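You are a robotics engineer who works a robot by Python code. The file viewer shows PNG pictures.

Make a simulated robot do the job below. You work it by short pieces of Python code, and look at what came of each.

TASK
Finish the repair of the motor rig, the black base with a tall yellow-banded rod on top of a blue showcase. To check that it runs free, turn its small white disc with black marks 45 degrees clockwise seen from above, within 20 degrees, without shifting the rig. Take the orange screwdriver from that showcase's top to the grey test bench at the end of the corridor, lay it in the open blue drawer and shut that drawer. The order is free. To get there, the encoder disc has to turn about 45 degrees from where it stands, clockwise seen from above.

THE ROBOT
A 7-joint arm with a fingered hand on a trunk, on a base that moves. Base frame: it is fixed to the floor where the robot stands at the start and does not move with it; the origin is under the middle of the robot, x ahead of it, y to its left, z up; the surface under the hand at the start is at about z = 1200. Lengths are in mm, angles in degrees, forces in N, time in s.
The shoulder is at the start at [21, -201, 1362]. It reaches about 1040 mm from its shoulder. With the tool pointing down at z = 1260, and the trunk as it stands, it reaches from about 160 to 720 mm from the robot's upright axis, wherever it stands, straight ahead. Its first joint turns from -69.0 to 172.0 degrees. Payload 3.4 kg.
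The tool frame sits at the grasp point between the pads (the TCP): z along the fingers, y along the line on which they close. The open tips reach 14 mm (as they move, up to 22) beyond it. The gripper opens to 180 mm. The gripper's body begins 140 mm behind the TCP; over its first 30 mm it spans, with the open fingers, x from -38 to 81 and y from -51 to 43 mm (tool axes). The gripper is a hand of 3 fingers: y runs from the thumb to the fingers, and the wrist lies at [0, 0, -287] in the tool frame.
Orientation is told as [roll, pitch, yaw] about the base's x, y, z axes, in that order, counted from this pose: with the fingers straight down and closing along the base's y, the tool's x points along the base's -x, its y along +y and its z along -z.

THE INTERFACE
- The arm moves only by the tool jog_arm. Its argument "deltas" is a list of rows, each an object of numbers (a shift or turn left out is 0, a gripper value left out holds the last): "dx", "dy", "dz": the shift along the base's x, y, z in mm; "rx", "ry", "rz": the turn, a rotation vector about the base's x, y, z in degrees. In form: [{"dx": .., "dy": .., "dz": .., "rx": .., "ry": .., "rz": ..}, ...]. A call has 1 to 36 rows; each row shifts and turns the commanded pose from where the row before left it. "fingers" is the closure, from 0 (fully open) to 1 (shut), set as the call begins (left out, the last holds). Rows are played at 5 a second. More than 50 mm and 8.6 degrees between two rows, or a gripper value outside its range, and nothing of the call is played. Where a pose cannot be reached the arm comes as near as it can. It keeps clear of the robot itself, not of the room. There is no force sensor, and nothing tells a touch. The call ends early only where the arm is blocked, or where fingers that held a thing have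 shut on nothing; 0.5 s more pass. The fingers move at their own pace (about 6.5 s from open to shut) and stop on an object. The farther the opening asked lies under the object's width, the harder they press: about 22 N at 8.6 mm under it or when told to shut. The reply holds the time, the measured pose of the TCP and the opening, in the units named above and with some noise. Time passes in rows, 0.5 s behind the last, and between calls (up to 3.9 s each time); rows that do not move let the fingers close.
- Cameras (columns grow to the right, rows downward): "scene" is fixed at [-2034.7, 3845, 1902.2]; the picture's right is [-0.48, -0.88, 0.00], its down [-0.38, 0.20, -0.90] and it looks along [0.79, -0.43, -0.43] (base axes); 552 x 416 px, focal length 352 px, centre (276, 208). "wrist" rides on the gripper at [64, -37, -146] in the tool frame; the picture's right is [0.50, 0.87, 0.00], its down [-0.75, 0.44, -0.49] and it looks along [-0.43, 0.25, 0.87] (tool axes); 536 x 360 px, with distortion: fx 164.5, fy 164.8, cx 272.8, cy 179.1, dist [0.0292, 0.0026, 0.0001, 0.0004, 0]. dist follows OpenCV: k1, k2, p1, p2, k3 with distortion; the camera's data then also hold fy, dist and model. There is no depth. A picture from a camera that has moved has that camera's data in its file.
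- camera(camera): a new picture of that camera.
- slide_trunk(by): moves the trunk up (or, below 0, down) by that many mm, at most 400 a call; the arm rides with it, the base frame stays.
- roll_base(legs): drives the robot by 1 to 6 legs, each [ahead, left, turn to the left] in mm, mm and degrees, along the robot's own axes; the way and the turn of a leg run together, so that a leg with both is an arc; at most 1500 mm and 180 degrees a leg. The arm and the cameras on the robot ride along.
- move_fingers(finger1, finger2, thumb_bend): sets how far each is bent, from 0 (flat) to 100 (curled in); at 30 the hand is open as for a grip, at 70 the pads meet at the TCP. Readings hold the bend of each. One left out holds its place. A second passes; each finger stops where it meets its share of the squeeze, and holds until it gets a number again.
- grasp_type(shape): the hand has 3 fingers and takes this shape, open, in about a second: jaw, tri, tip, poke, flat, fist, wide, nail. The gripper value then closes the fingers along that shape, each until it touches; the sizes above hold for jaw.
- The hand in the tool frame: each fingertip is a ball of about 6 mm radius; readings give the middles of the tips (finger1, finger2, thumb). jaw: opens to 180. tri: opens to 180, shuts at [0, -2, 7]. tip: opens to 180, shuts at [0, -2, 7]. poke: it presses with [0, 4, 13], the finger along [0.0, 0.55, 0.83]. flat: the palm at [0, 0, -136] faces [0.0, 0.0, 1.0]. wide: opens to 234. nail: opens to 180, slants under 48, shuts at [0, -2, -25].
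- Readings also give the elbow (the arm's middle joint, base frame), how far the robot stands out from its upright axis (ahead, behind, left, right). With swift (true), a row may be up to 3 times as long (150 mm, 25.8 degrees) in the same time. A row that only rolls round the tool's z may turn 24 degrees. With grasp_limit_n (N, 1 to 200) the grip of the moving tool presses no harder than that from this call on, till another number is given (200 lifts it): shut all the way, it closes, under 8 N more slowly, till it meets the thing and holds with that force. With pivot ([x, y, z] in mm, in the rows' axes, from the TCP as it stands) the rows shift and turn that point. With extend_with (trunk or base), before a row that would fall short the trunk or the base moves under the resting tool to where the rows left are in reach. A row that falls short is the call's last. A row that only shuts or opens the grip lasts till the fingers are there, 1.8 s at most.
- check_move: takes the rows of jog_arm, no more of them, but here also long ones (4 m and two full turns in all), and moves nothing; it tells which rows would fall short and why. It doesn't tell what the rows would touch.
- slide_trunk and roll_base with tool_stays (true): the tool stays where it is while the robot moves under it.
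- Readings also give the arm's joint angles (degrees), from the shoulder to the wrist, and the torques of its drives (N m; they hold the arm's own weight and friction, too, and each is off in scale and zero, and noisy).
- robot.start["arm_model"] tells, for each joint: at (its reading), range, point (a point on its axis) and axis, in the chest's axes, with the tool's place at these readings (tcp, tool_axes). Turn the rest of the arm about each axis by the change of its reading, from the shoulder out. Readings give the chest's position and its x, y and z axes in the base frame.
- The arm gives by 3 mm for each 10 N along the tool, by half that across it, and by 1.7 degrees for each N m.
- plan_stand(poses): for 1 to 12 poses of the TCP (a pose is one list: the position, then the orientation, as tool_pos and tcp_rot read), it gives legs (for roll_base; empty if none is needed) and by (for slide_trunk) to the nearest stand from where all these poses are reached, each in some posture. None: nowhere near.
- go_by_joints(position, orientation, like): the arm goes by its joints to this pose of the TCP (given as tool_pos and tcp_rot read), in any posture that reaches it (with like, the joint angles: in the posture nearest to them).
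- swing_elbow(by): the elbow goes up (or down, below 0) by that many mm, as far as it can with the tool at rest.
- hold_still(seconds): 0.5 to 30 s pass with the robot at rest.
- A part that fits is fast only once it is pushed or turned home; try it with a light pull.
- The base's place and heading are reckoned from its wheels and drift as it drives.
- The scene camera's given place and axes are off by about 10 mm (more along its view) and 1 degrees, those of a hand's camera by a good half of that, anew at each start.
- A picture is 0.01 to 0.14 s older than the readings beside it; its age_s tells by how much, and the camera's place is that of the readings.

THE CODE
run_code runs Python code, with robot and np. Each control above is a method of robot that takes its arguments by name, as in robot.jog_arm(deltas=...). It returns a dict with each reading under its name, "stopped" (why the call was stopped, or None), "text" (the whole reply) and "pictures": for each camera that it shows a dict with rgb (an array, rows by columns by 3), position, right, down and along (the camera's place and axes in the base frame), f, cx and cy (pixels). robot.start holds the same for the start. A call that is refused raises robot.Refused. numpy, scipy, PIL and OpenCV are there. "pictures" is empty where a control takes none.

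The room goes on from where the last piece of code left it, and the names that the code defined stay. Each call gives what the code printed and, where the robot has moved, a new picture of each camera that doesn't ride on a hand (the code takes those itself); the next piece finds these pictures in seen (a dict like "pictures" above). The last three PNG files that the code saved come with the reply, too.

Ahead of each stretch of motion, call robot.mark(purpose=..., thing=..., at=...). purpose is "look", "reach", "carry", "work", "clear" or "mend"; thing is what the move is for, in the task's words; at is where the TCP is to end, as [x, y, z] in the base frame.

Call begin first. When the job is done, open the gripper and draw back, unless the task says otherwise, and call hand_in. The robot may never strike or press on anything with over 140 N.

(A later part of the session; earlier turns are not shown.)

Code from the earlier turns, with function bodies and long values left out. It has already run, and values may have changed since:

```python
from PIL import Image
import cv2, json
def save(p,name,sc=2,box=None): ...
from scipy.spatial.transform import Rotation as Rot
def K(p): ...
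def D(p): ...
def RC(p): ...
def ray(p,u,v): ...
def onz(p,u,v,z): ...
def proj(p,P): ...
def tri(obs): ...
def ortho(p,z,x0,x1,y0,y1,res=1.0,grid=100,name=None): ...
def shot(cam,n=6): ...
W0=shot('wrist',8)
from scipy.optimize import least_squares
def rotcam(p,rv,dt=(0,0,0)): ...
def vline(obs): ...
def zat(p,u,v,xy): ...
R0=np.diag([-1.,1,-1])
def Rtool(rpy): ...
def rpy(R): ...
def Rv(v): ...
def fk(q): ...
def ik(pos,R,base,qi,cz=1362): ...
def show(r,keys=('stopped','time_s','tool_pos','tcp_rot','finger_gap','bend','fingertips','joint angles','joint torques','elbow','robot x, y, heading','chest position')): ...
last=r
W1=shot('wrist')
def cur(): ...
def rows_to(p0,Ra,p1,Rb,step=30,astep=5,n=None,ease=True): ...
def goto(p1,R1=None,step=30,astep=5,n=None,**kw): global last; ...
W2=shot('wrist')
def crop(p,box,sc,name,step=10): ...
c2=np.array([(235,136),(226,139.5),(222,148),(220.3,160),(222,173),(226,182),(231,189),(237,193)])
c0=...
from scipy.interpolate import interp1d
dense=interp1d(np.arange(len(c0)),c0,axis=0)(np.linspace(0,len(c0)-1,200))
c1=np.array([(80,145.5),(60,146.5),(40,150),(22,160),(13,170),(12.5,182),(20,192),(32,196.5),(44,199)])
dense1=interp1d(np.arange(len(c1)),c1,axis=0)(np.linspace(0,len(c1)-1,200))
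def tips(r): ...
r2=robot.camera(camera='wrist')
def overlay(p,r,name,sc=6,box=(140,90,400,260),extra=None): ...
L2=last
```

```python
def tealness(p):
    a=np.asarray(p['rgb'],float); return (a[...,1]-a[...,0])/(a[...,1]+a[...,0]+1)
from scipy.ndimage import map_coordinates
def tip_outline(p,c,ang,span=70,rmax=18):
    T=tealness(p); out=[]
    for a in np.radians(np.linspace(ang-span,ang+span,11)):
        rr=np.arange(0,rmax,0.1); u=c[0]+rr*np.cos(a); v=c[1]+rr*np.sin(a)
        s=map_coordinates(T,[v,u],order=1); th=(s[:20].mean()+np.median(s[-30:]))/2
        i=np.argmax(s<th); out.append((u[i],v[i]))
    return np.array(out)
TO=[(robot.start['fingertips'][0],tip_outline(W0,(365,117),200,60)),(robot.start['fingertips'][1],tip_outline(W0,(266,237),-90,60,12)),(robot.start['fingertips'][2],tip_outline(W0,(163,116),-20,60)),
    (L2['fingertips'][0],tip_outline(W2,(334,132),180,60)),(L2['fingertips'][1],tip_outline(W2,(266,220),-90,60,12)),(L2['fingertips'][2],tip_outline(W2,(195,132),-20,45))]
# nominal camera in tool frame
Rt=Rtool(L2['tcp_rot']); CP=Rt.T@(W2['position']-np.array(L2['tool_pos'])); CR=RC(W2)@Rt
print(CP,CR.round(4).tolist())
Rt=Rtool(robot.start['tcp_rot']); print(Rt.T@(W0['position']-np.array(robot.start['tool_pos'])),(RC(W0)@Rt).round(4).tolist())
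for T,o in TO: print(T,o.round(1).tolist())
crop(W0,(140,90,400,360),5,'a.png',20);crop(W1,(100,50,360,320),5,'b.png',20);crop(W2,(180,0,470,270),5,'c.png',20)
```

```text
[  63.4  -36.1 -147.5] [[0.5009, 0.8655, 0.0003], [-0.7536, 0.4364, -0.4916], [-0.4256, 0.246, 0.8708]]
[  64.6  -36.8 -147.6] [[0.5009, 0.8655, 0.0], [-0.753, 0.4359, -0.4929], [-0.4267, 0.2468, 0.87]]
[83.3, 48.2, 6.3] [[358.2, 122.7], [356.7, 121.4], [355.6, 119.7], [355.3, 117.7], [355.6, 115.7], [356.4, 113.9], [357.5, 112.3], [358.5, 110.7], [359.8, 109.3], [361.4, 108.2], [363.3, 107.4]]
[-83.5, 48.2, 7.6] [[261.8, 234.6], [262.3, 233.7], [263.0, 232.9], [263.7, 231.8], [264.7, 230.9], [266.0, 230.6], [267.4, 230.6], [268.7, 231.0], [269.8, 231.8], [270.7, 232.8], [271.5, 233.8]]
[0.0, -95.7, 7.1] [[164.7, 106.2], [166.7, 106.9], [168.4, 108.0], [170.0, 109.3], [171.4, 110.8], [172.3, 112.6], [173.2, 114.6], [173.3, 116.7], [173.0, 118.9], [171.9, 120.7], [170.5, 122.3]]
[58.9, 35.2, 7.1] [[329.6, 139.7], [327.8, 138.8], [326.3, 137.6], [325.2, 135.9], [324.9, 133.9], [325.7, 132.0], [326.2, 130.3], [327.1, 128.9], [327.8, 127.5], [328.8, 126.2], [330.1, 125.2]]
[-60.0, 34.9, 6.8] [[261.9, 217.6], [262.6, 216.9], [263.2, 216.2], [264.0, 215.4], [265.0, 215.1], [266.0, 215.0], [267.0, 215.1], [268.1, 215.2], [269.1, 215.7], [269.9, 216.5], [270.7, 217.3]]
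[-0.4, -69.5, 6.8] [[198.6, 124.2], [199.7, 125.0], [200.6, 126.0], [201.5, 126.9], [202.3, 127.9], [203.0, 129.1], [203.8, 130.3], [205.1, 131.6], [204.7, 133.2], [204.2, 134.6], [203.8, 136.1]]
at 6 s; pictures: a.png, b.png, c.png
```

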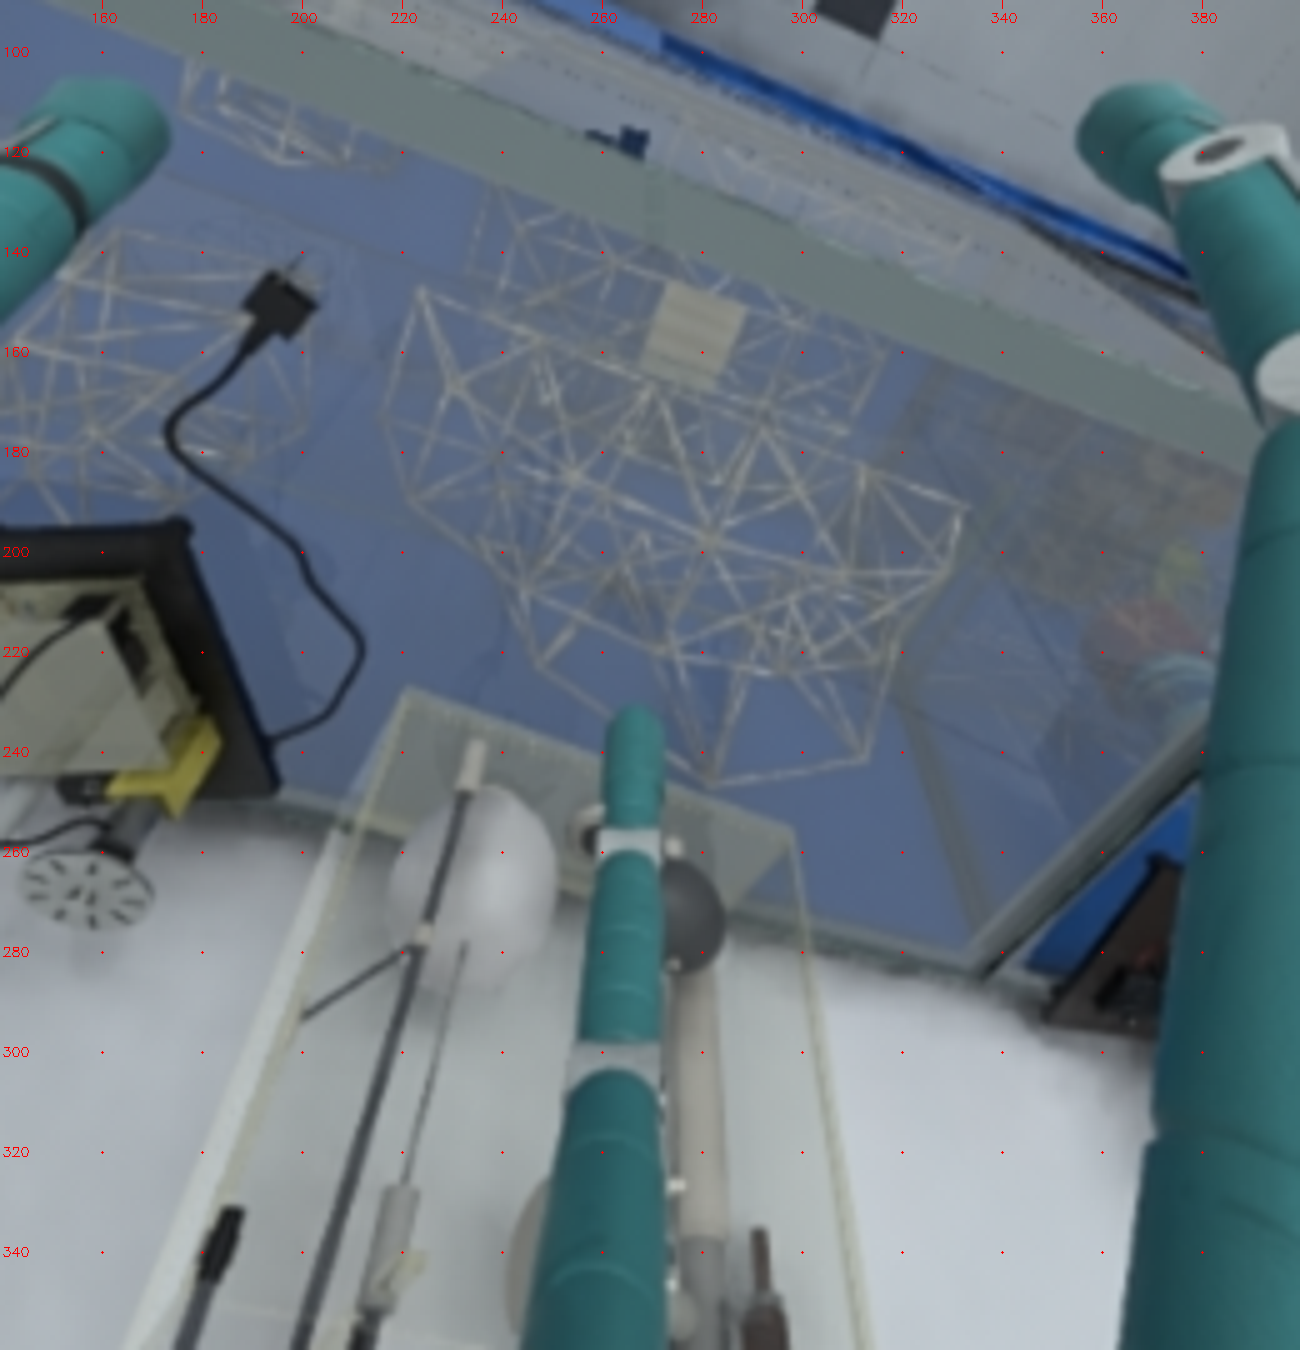

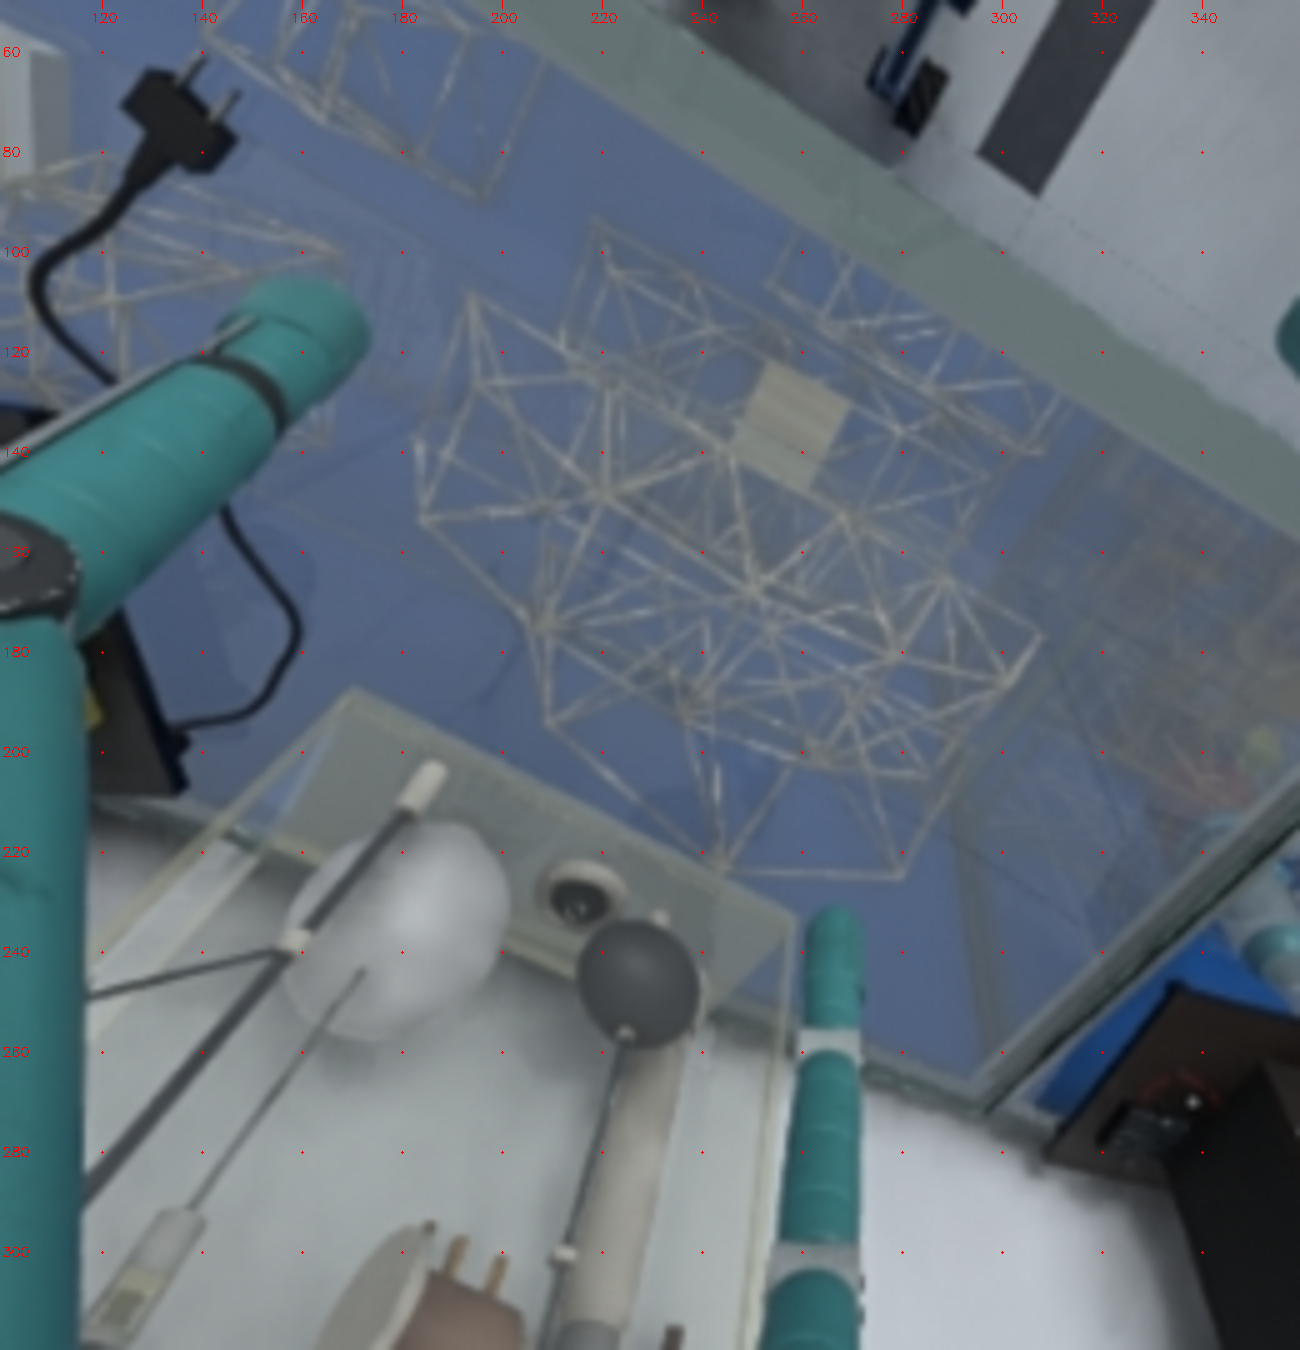

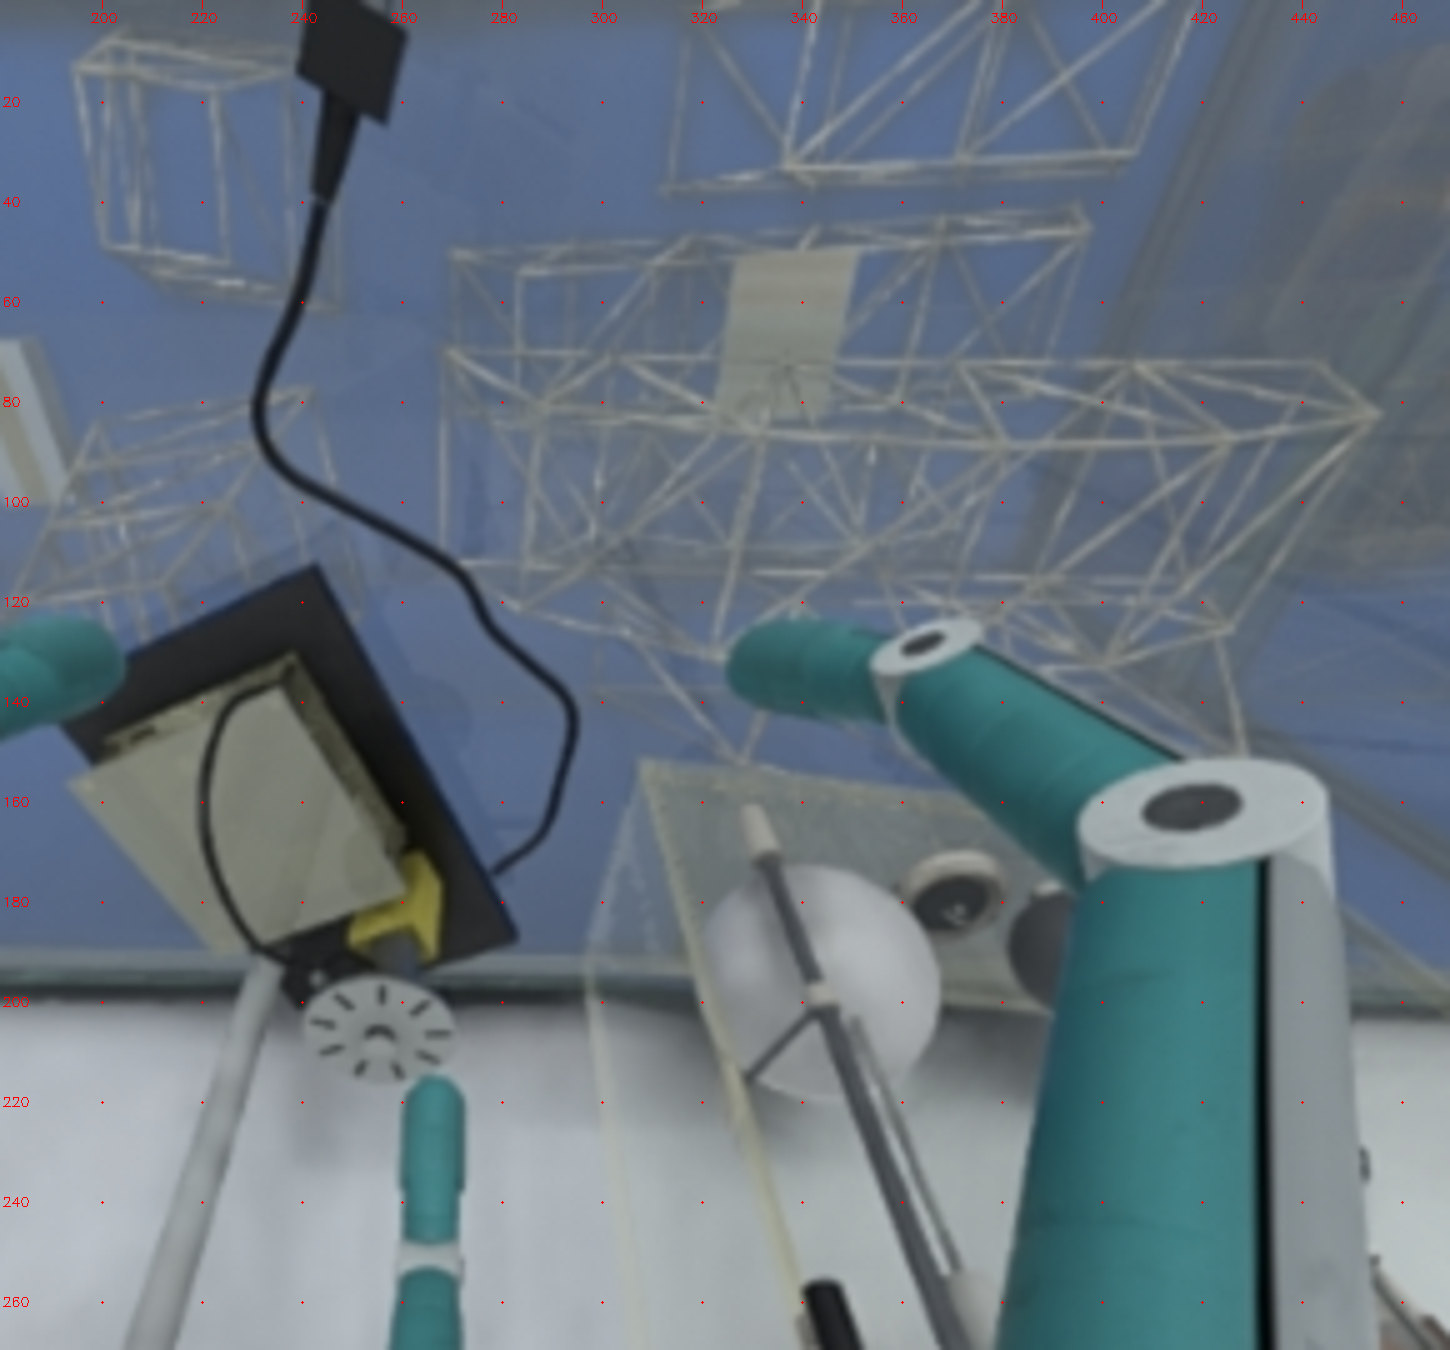

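```python
CP=np.array([64,-36.8,-147.]); CR=np.array([[0.5009,0.8655,0],[-0.7533,0.436,-0.4924],[-0.4262,0.2466,0.8704]]); U,_,Vt=np.linalg.svd(CR); CR=U@Vt
TC=dict(W0); TC.update(position=CP,right=CR[0],down=CR[1],along=CR[2])
def cal(p,x):
    q=dict(p); R=RC(p); q['position']=np.array(p['position'])+R.T@x[:3]; R2=Rv(x[3:6]).T@R
    q['right'],q['down'],q['along']=R2; return q
VIEWS={0:W0,1:W1,2:W2}
OBS={'box':{0:(221,227),1:(170,187.3),2:(308,151.7)},'collar':{0:(224.5,276.5),1:(158.4,237.8),2:(343.8,198.5)},
't1':{0:(224,147.5),1:(193.8,108.3),2:(269,69.5)},'t2':{0:(332.5,191),1:(307.7,176.8),2:(444,72)},'t3':{0:(282,246),1:(244,224),2:(328.5,152)},
't4':{0:(247.5,222.5),1:(209.3,194.5),2:(283.5,121.5)},'strut':{0:(200,293.3),2:(329,215.7)},'thin':{0:(232.5,278),1:(172.3,243.5),2:(350,203)},
'plate':{0:(118.5,216),1:(13,141.7),2:(193,156)},'screw':{0:(157.5,247),2:(243,195.3)},'disc':{0:(156.7,267.6),2:(255.5,206)},
'c1':{0:(272.8,146),1:(253,120.5),2:(326.5,50.5)},'c2':{0:(289,151),1:(269.3,130.3),2:(351.5,49)},'bc':{0:(195,248.5),1:(136,208.5),2:(283,187.7)}}
def bundle(odo=(0,)):
    names=list(OBS); vs=list(VIEWS)
    X0=np.array([tri([(VIEWS[k],*uv) for k,uv in OBS[n].items()])[0] for n in names])
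    def unpack(x):
        c=x[:6]; t=x[6:9]; e=x[9:9+6*len(vs)].reshape(-1,6); X=x[9+6*len(vs):].reshape(-1,3)
        return c,t,e,X,{k:rotcam(cal(VIEWS[k],c),e[i,3:],e[i,:3]) for i,k in enumerate(vs)}
    def f(x):
        c,t,e,X,V=unpack(x); res=[c[:3]/6,c[3:]/0.6,[(t[0]-6.5)/1,t[1]/1.5,t[2]/1.5]]
        for i,k in enumerate(vs): res.append(e[i]/(np.array([4,4,.7,.1,.1,.3]) if k in odo else np.array([.7,.7,.7,.1,.1,.1])))
        tc=cal(TC,c)
        for T,o in TO:
            T=np.array(T,float); T=T+t[1]*np.r_[T[:2]/np.linalg.norm(T[:2]),0]+[0,0,t[2]]
            xy=cv2.undistortPoints(o[None],K(tc),D(tc))[:,0]; d=np.c_[xy,np.ones(len(xy))]@RC(tc); d/=np.linalg.norm(d,axis=1)[:,None]
            res.append((np.linalg.norm(np.cross(d,T-tc['position']),axis=1)-t[0])/0.8)
        for n,P in zip(names,X):
            for k,uv in OBS[n].items(): res.append((proj(V[k],P)[0]-uv)/0.5)
        return np.concatenate(res)
    x0=np.r_[np.zeros(6),6.5,0,0,np.zeros(6*len(vs)),X0.ravel()]; x0[0]=6;x0[2]=5
    r=least_squares(f,x0,loss='soft_l1'); c,t,e,X,V=unpack(r.x)
    sd=np.sqrt(np.diag(np.linalg.inv(r.jac.T@r.jac)))
    print('cal',c.round(2).tolist(),'sd',sd[:6].round(2).tolist(),'tip',t,'rms',np.sqrt(np.mean(r.fun**2))); print(e.round(2).tolist())
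    for i,(n,P) in enumerate(zip(names,X)): print(n,P,sd[9+6*len(vs)+3*i:][:3],[round(float(np.linalg.norm(proj(V[k],P)[0]-uv)),1) for k,uv in OBS[n].items()])
    return c,dict(zip(names,X)),V
CAL,PTS,V=bundle()
print('rod',vline([(V[1],20/3,665/3),(V[2],550/3,1070/3)]),vline([(V[1],120/3,615/3),(V[2],690/3,610/3)]))
overlay(V[2],L2,'a.png')
```

```text
cal [6.24, 0.87, 6.75, 0.26, 0.29, -0.11] sd [1.01, 1.15, 2.21, 0.22, 0.31, 0.13] tip [ 6.5  0.4 -0.4] rms 9.950450058552802
[[-1.0, 2.94, -0.07, -0.1, 0.05, -0.14], [0.27, 0.16, 0.3, 0.04, -0.09, 0.02], [-0.24, -0.25, -0.22, 0.02, 0.01, 0.02]]
box [ 742.3  216.9 1203. ] [3.6 1.8 4.9] [0.4, 0.2, 0.4]
collar [ 757.8  268.5 1328.7] [2.9 1.6 3.4] [0.1, 0.1, 0.1]
t1 [633.3 100.4 903. ] [3.5 3.  9.9] [0.3, 0.3, 0.3]
t2 [569.2 629.7 916.7] [3.5 6.8 9.6] [0.1, 0.2, 0.1]
t3 [1721.6  920.8  109.7] [233.3 114.4 257. ] [18.6, 0.2, 34.6]
t4 [ 823.2  318.1 1050.7] [34.7  5.  41.7] [1.6, 0.3, 51.8]
strut [ 746.6  223.8 1381.9] [3.6 1.8 3.5] [0.1, 0.0]
thin [ 785.   298.8 1310.1] [3.3 1.9 3.6] [0.3, 0.2, 0.1]
plate [ 751.6  -14.3 1269.1] [4.1 2.6 5.2] [0.3, 0.1, 0.2]
screw [ 880.4   77.4 1231. ] [8.5 2.2 7.5] [0.2, 0.1]
disc [ 813.2  114.6 1321.4] [6.1 1.4 5.1] [0.1, 0.0]
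c1 [562.5 299.2 756. ] [ 3.5  4.3 12.6] [0.3, 0.6, 0.1]
c2 [546.8 387.3 754.2] [ 3.5  5.  12.4] [0.3, 0.1, 0.2]
bc [ 844.5  177.7 1221.9] [5.2 1.9 5.3] [0.6, 0.6, 0.2]
rod [841.  60.] [839.7  59.7]
at 6 s; pictures: a.png
```

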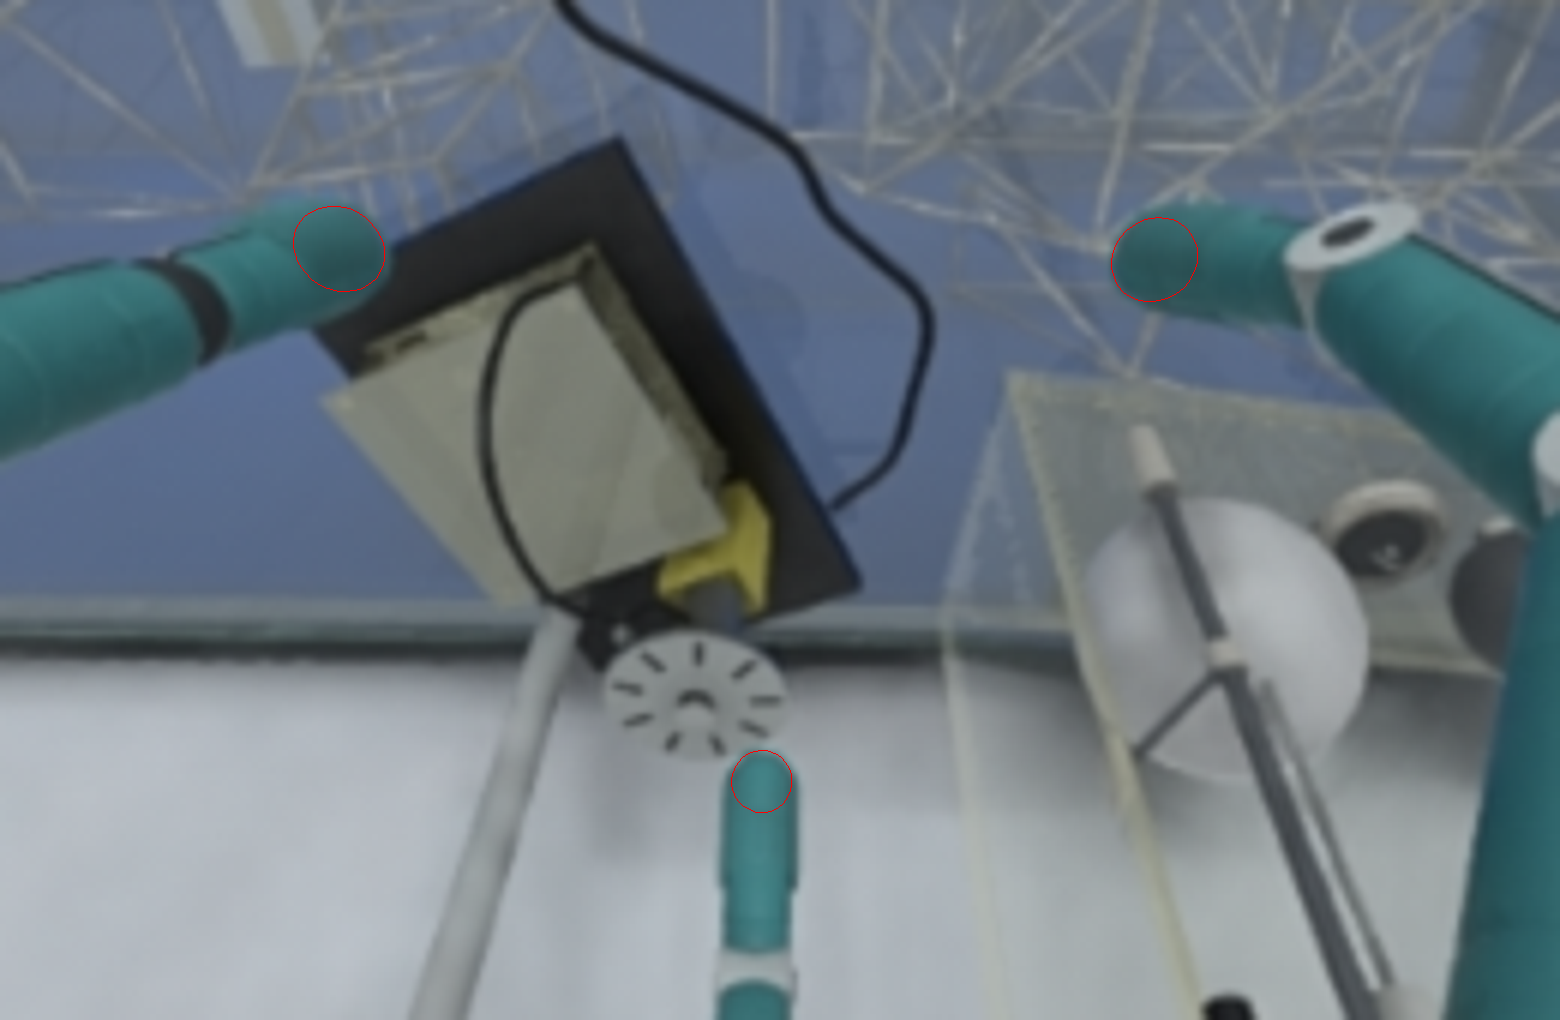

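```python
OBS['t3'].pop(2);OBS['t4'].pop(2)
CAL,PTS,V=bundle()
tc=cal(TC,CAL)
def onplane(p,u,v,n,c=0):
    o,d=ray(p,u,v); n=np.array(n,float); return o+d*(c-o@n)/(d@n)
print('thumb .3',onplane(tc,73,156,[1,0,0],9),onplane(tc,172,141,[1,0,0],4),onplane(tc,50,355,[1,0,0],2))
print('thumb 0',onplane(tc,88,157,[1,0,0],9),onplane(tc,150,128,[1,0,0],4),onplane(tc,57,355,[1,0,0],2))
cab=[]
for u,v in c2:
    zs=np.arange(1240,1400,1.);P=np.array([onz(V[2],u,v,z) for z in zs])
    e0=np.linalg.norm(proj(V[0],P)[:,None]-dense[None],axis=2).min(1); e1=np.linalg.norm(proj(V[1],P)[:,None]-dense1[None],axis=2).min(1)
    i=np.argmin(e0+0.3*e1); print(P[i],e0[i].round(1),e1[i].round(1)); cab.append(P[i])
print(zat(V[0],161,255,(806,106)),zat(V[0],155,253.7,(795,98)),zat(V[0],146,258,(780,87)))
print('yellow top',tri([(V[0],175,253),(V[2],267,191.5)]),tri([(V[0],161,248),(V[2],249,187.5)]))
print('black-tip rod',tri([(V[0],558/3,997/3),(V[2],1032/3,772/3)]))
print('case top',zat(V[2],943/3,935/3,(742,217)))
```

```text
cal [7.0, 0.77, 7.02, 0.25, 0.05, -0.18] sd [0.93, 1.13, 2.2, 0.21, 0.28, 0.12] tip [ 6.5  0.4 -0.3] rms 0.38067410939880236
[[-1.23, 1.08, -0.19, -0.01, 0.03, 0.04], [0.13, 0.08, 0.19, 0.03, -0.06, 0.02], [-0.09, -0.11, -0.01, -0.02, 0.03, -0.01]]
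box [ 742.4  215.7 1203.5] [3.5 1.7 4.8] [0.3, 0.1, 0.4]
collar [ 757.9  267.7 1328.9] [2.9 1.5 3.3] [0.2, 0.0, 0.1]
t1 [633.4  98.6 905.4] [3.4 2.8 9.4] [0.2, 0.2, 0.2]
t2 [570.7 629.5 912.5] [3.5 6.7 9.4] [0.2, 0.3, 0.1]
t3 [ 790.5  468.5 1137.2] [12.3  7.2 12.9] [0.1, 0.1]
t4 [ 800.5  314.9 1080.5] [11.1  3.4 12.9] [0.1, 0.1]
strut [ 745.6  222.8 1382.6] [3.5 1.7 3.4] [0.0, 0.0]
thin [ 785.3  297.9 1310.1] [3.3 1.8 3.5] [0.3, 0.2, 0.1]
plate [ 750.3  -14.3 1271.4] [4.  2.5 5.1] [0.2, 0.1, 0.2]
screw [ 877.8   76.8 1234. ] [8.3 2.1 7.2] [0.0, 0.0]
disc [ 811.1  114.1 1323.5] [5.9 1.4 5. ] [0.0, 0.0]
c1 [563.3 296.5 756.5] [ 3.5  4.2 12.5] [0.4, 0.6, 0.1]
c2 [547.8 384.7 753.6] [ 3.5  4.8 12. ] [0.2, 0.1, 0.1]
bc [ 843.8  176.4 1223.2] [5.1 1.8 5.2] [0.6, 0.5, 0.1]
thumb .3 [  9.  -78.3 -84.5] [  4.  -69.5 -35.1] [   2.   -42.5 -127.7]
thumb 0 [  9.  -75.8 -82.3] [  4.  -84.3 -32.4] [   2.   -41.5 -127.6]
[ 695.2   64.9 1275. ] 2.0 1.2
[ 694.2   54.4 1294. ] 0.0 1.4
[ 698.9   53.  1314. ] 0.3 0.1
[ 707.5   55.3 1334. ] 0.2 0.2
[ 722.5   59.9 1345. ] 0.4 0.2
[ 735.6   66.2 1349. ] 0.2 0.5
[ 750.9   73.  1347. ] 0.1 0.6
[ 769.2   80.5 1336. ] 0.1 0.5
[ 806.1  106.5 1295.7] [ 794.5   94.5 1303.6] [ 779.9   86.2 1326.8]
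yellow top (array([ 813.5,  133.6, 1276.2]), [0.8, 0.8]) (array([ 807.4,   95.7, 1277.8]), [0.8, 0.8])
black-tip rod (array([ 739.2,  221.9, 1445.8]), [0.1, 0.1])
case top [ 753.6  183.5 1493. ]
at 6 s; pictures: none, as the robot has not moved
```

```python
Rd=Rv([0,-15,0])@Rv([0,0,-6])@R0
robot.mark(purpose='reach',thing='white encoder disc of the motor rig',at=[786,111,1366])
last=robot.grasp_type(shape='poke'); show(last)
W2b=shot('wrist'); L2b=last; save(W2b,'a.png',3)
print(robot.check_move(deltas=rows_to(*cur(),[786,111,1366],Rd))['text'])
```

```text
stopped None
time_s 7.4
tool_pos [658.6, 120.5, 1410.4]
tcp_rot [3.8, -9.3, -22.2]
finger_gap 0.1
bend [74.0, 74.0, 70.0]
fingertips [[13.1, 8.0, -45.3], [-12.9, 5.7, -42.0], [0.5, 2.9, 7.5]]
joint angles [127.8, 20.8, -92.1, 86.7, 114.8, -100.6, 7.7]
joint torques [20.61, 0.8, 5.95, -5.49, -1.0, -0.14, -0.12]
elbow [442.0, -186.3, 1584.9]
robot x, y, heading [81.5, 69.1, 9.0]
chest position [88.7, 64.7, 1361.0]
every row is in reach
fingertips at the last pose, as now bent (base frame): [[762.0, 120.0, 1407.0], [787.0, 115.0, 1411.0], [787.0, 114.0, 1360.0]]
at 7 s; pictures: scene, a.png
```

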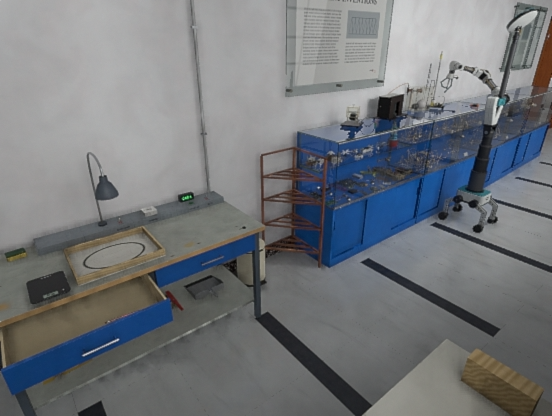

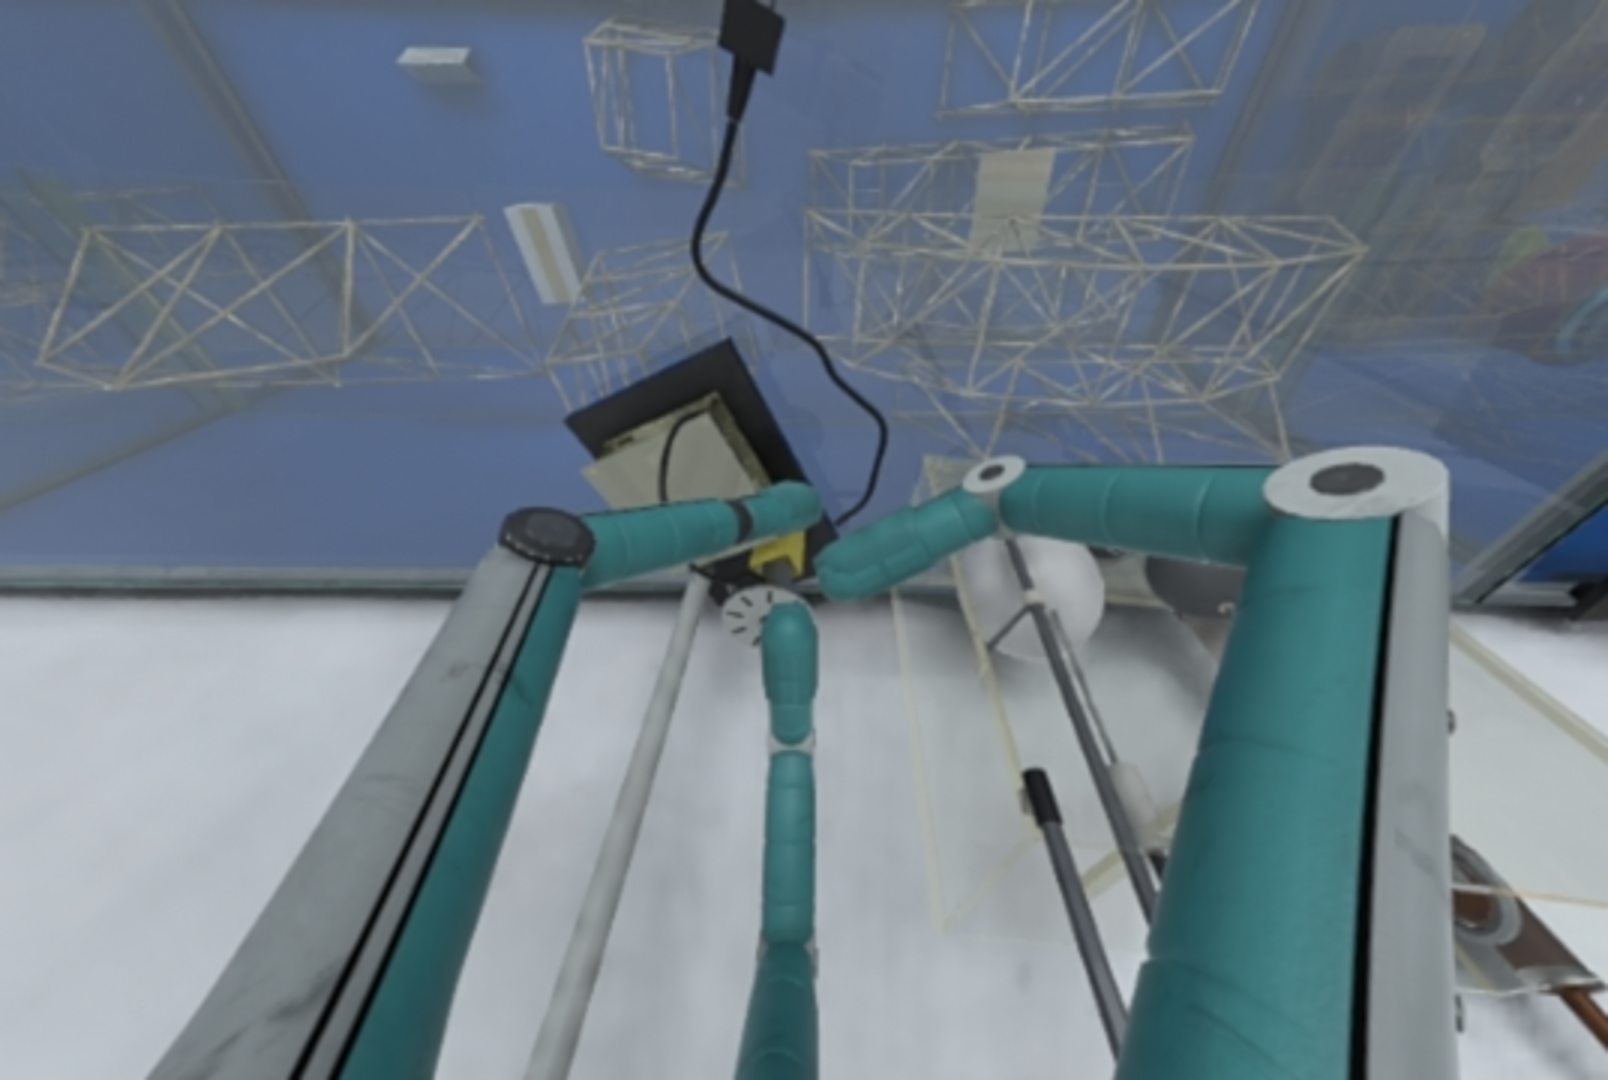

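```python
TIP=np.array(last['fingertips'][2])
tgt=np.array([768,113,1357])-Rd@TIP
robot.mark(purpose='reach',thing='white encoder disc of the motor rig',at=tgt.tolist())
goto(tgt,Rd,step=25)
W3=shot('wrist',8); L3=last; save(W3,'w.png',3); crop(W3,(190,110,330,230),9,'a.png')
print(proj(cal(W3,CAL),PTS['disc']))
for n in PTS: print(n,proj(cal(W3,CAL),PTS[n]))
```

```text
stopped None
time_s 9.2
tool_pos [764.6, 108.9, 1364.5]
tcp_rot [1.5, -14.7, -6.6]
finger_gap 0.1
bend [74.0, 74.0, 70.0]
fingertips [[13.6, 8.1, -45.7], [-13.5, 7.7, -45.9], [-0.3, -0.1, 7.6]]
joint angles [120.1, 18.4, -94.8, 76.3, 102.7, -95.6, -17.8]
joint torques [23.22, 0.26, 6.13, -4.25, -1.1, -0.02, -0.18]
elbow [473.1, -171.7, 1544.5]
robot x, y, heading [81.5, 69.1, 9.0]
chest position [90.4, 64.6, 1360.6]
[[259.9 174.8]]
box [[341. 123.]]
collar [[387.4 193.6]]
t1 [[307.5   7.5]]
t2 [[497.4  82.2]]
t3 [[409.9 171.5]]
t4 [[348.9 138.5]]
strut [[383.7 212.3]]
thin [[382.6 202.1]]
plate [[180.5  68.3]]
screw [[237.9 160.5]]
disc [[259.9 174.8]]
c1 [[376.5  15.4]]
c2 [[404.1  24.2]]
bc [[291.9 164. ]]
at 9 s; pictures: scene, w.png, a.png
```

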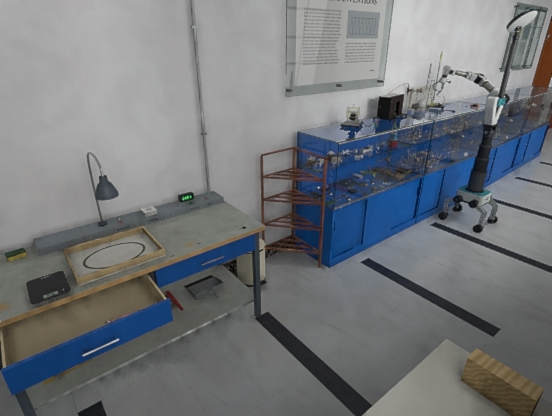

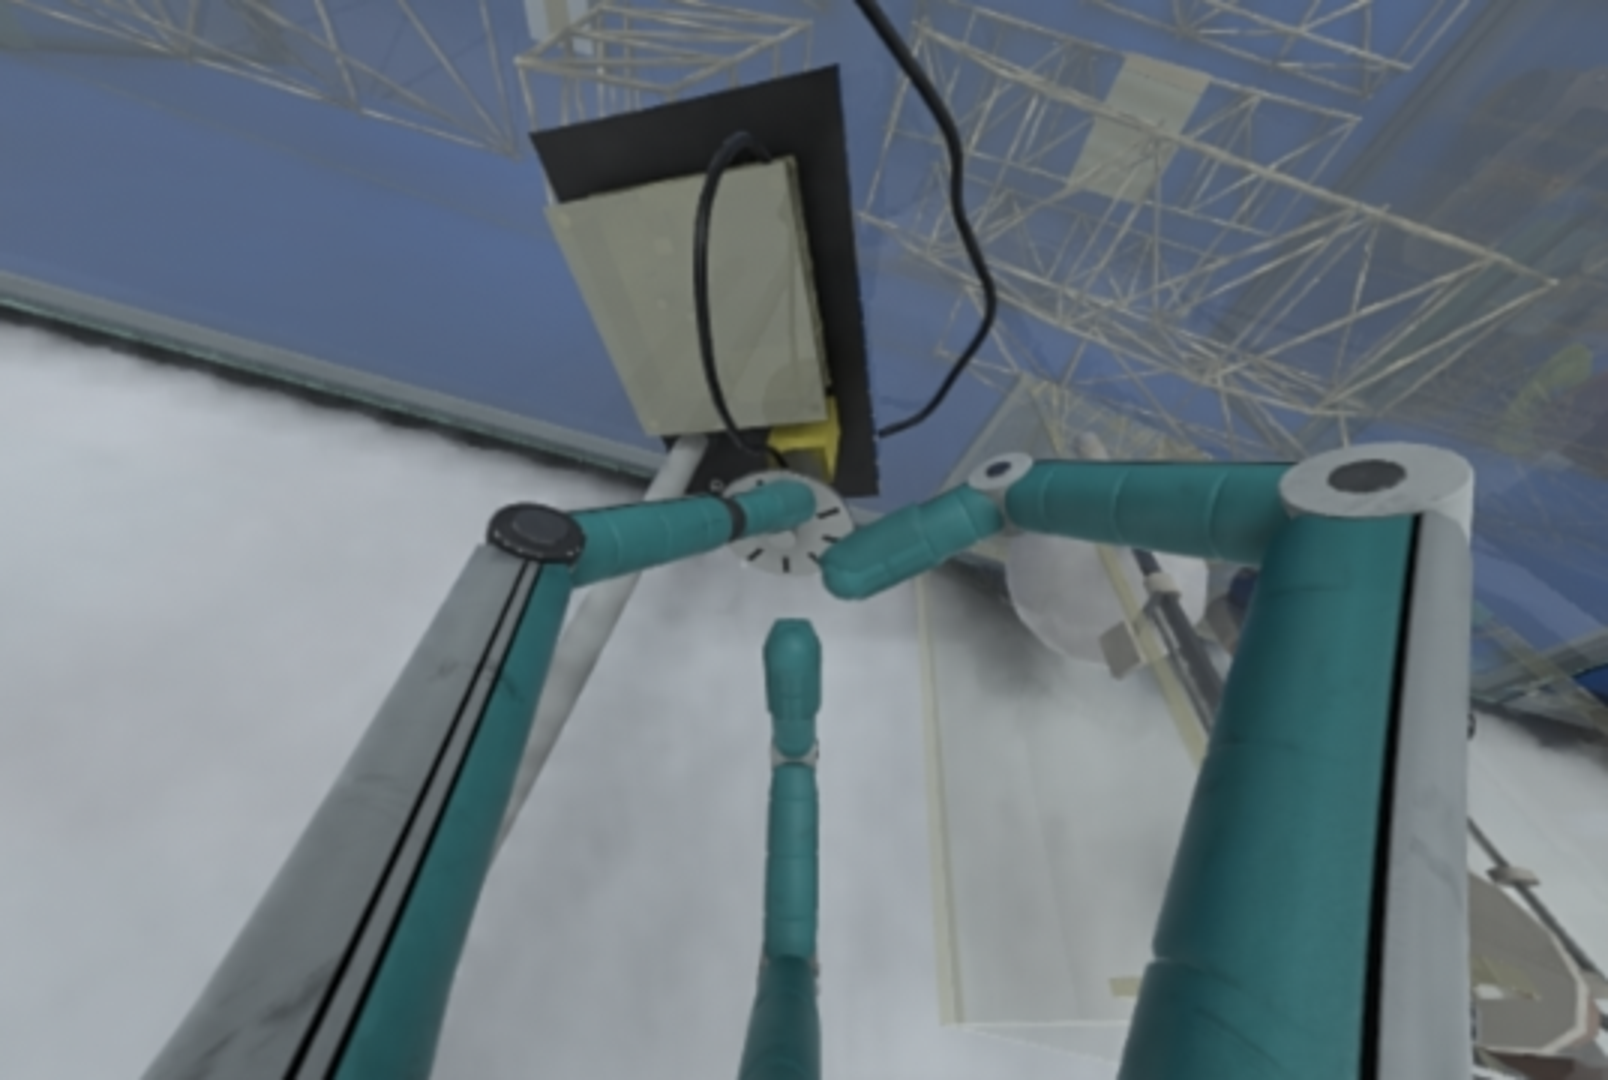

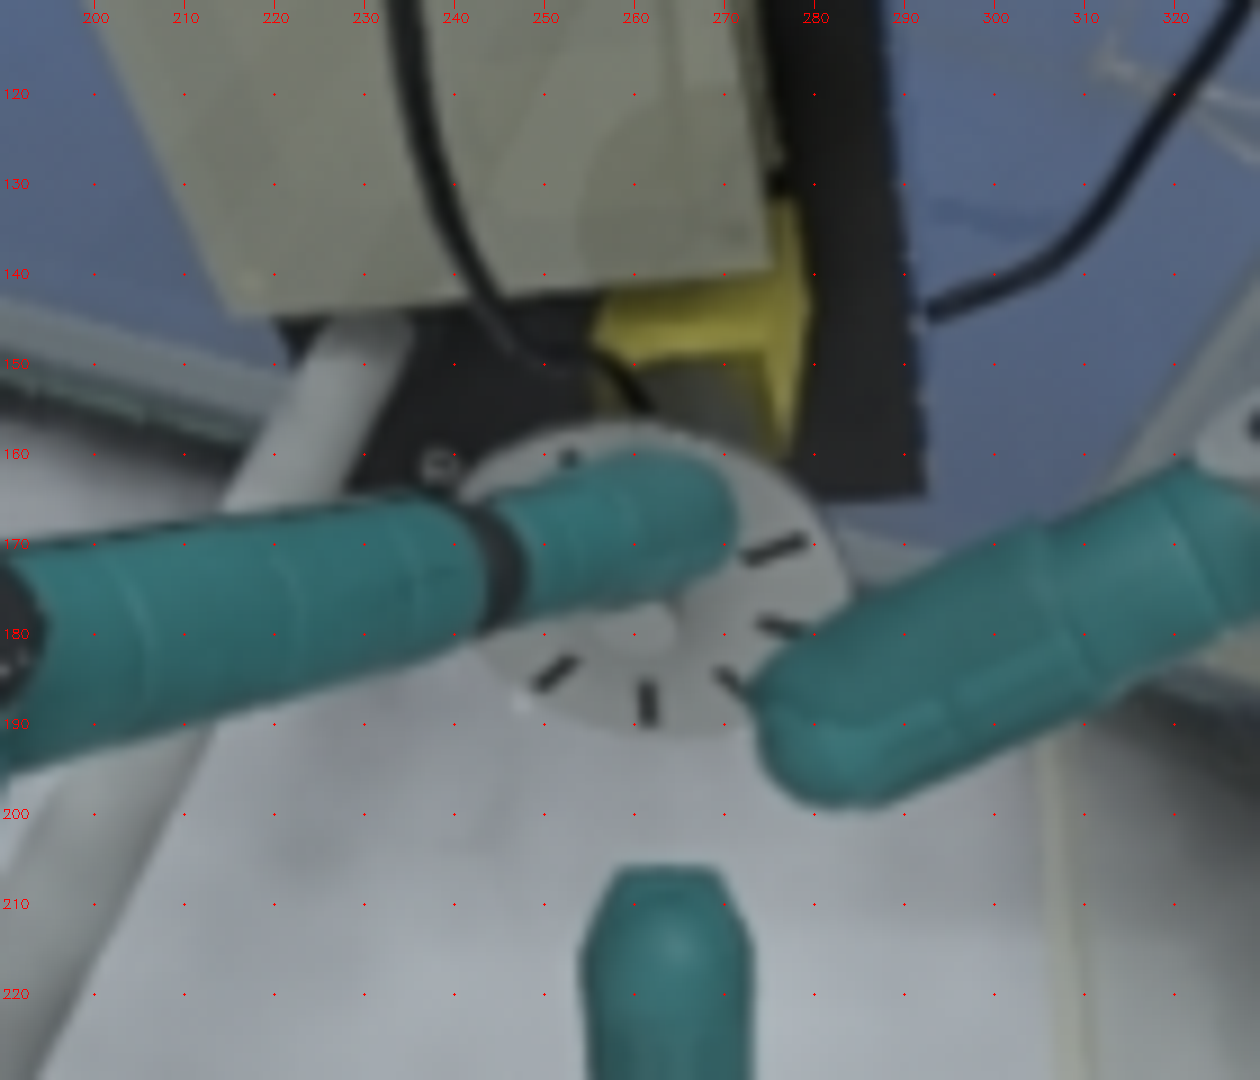

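```python
VIEWS[3]=W3
OBS.pop('disc',None)
OBS['mA']={0:(151.5,272.5),2:(251.5,213.2),3:(251.3,184.3)}
OBS['mB']={0:(158,274),2:(259.2,213.7),3:(261.5,187.8)}
OBS['mE']={0:(164,266),2:(263.6,201.2),3:(275.7,170.7)}
OBS['screw'][3]=(238.3,161.3); OBS['bc'][3]=(292.5,164.6); OBS['plate'][3]=(180.8,68.8); OBS['box'][3]=(341.5,123.3)
OBS['b2']={2:(242.7,112.6),3:(279,21.2)}
OBS['c1'][3]=(376.2,17);OBS['c2'][3]=(404,24.8)
TO.append((L3['fingertips'][2],tip_outline(W3,(264,167),0,60,12)))
CAL,PTS,V=bundle()
def discfit(views,x0,fix=None):
    # photometric fit of nine dark marks
    def sc(x):
        tot=[]
        for p in views:
            g=np.asarray(p['rgb'],float).mean(2); T=tealness(p)
            for k in range(9):
                a=np.radians(x[3]+40*k); rr=x[4]+np.linspace(-4,4,7)
                P=np.c_[x[0]+rr*np.cos(a),x[1]+rr*np.sin(a),np.full(7,x[2])]; uv=proj(p,P)
                tot.append(map_coordinates(g,[uv[:,1],uv[:,0]],order=3).mean())
        return tot
    return sc(x0)
M={0:{184:(158,263.2),144:(164,266),104:(166.5,270),64:(163.5,273),24:(158,274),-16:(151.5,272.5),-56:(147,268.8),-96:(147,265),-136:(151,262.8)},
2:{184:(256,198.5),144:(263.6,201.2),104:(267.2,206.2),64:(265.3,211.1),24:(259.2,213.7),-16:(251.5,213.2),-56:(246,209.6),-96:(244.1,204.3),-136:(248.3,199.8)},
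3:{-16:(251.3,184.3),24:(261.5,187.8),144:(275.7,170.7),104:(277,179.5)}}
def f(x):
    return np.concatenate([proj(V[k],[x[0]+x[4]*np.cos(np.radians(a+x[3])),x[1]+x[4]*np.sin(np.radians(a+x[3])),x[2]])[0]-uv for k in M for a,uv in M[k].items()])
r=least_squares(f,[811,114,1323,0,21]); print(r.x,np.sqrt(np.mean(r.fun**2)),np.sqrt(np.diag(np.linalg.inv(r.jac.T@r.jac)))*0.3); DISC=r.x
ortho(V[3],DISC[2],750,870,40,180,0.15,20,name='o.png'); overlay(V[3],L3,'a.png'); print(tips(L3))
```

```text
cal [7.06, 0.91, 6.79, 0.25, 0.05, -0.2] sd [0.72, 0.99, 1.56, 0.18, 0.22, 0.12] tip [ 6.4  0.3 -0.4] rms 0.3621213842356538
[[-0.83, 1.13, -0.14, -0.0, 0.02, 0.05], [0.16, 0.07, 0.27, 0.03, -0.08, 0.01], [-0.05, 0.08, -0.0, -0.01, -0.01, 0.01], [-0.07, -0.19, -0.11, -0.03, 0.05, -0.0]]
box [ 741.9  215.8 1204.9] [1.7 1.3 2.9] [0.3, 0.1, 0.4, 0.0]
collar [ 757.7  267.8 1329.6] [2.2 1.2 2.6] [0.2, 0.0, 0.1]
t1 [633.8  98.8 906.3] [2.7 2.3 7.7] [0.2, 0.2, 0.2]
t2 [571.  629.5 913.2] [2.6 5.6 8.1] [0.2, 0.3, 0.1]
t3 [ 790.4  468.5 1138.1] [12.   6.9 12.5] [0.1, 0.1]
t4 [ 800.3  315.  1081.7] [10.8  2.9 12.4] [0.1, 0.1]
strut [ 745.4  222.9 1383.3] [2.9 1.5 2.8] [0.1, 0.0]
thin [ 785.1  298.  1310.9] [2.6 1.4 2.8] [0.3, 0.2, 0.2]
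plate [ 750.1  -13.8 1272.4] [1.8 1.4 3.1] [0.2, 0.1, 0.1, 0.1]
screw [ 878.    77.5 1234.8] [4.5 1.3 4.7] [0.1, 0.1, 0.2]
c1 [564.7 297.7 753.9] [2.5 3.  7.9] [0.4, 0.7, 0.2, 0.3]
c2 [548.3 384.7 754.1] [2.5 3.3 7.8] [0.2, 0.1, 0.2, 0.0]
bc [ 842.9  177.  1224.9] [2.7 1.3 3.3] [0.6, 0.6, 0.1, 0.2]
mA [ 828.9  108.5 1328. ] [3.4 0.9 3.3] [0.1, 0.1, 0.1]
mB [ 828.4  123.4 1327.8] [3.2 1.  3.2] [0.0, 0.1, 0.0]
mE [ 791.4  128.5 1327.3] [2.4 0.9 2.9] [0.1, 0.1, 0.1]
b2 [ 672.    69.  1224.3] [1.2 1.  4.4] [0.1, 0.1]
[ 808.8  115.  1327.3   -1.3   22. ] 0.12706800003143287 [0.5 0.1 0.4 0.4 0.2]
[[ 740.8  118.6 1405.4]
 [ 766.7  115.2 1412.5]
 [ 766.8  108.7 1357.2]]
at 9 s; pictures: o.png, a.png
```

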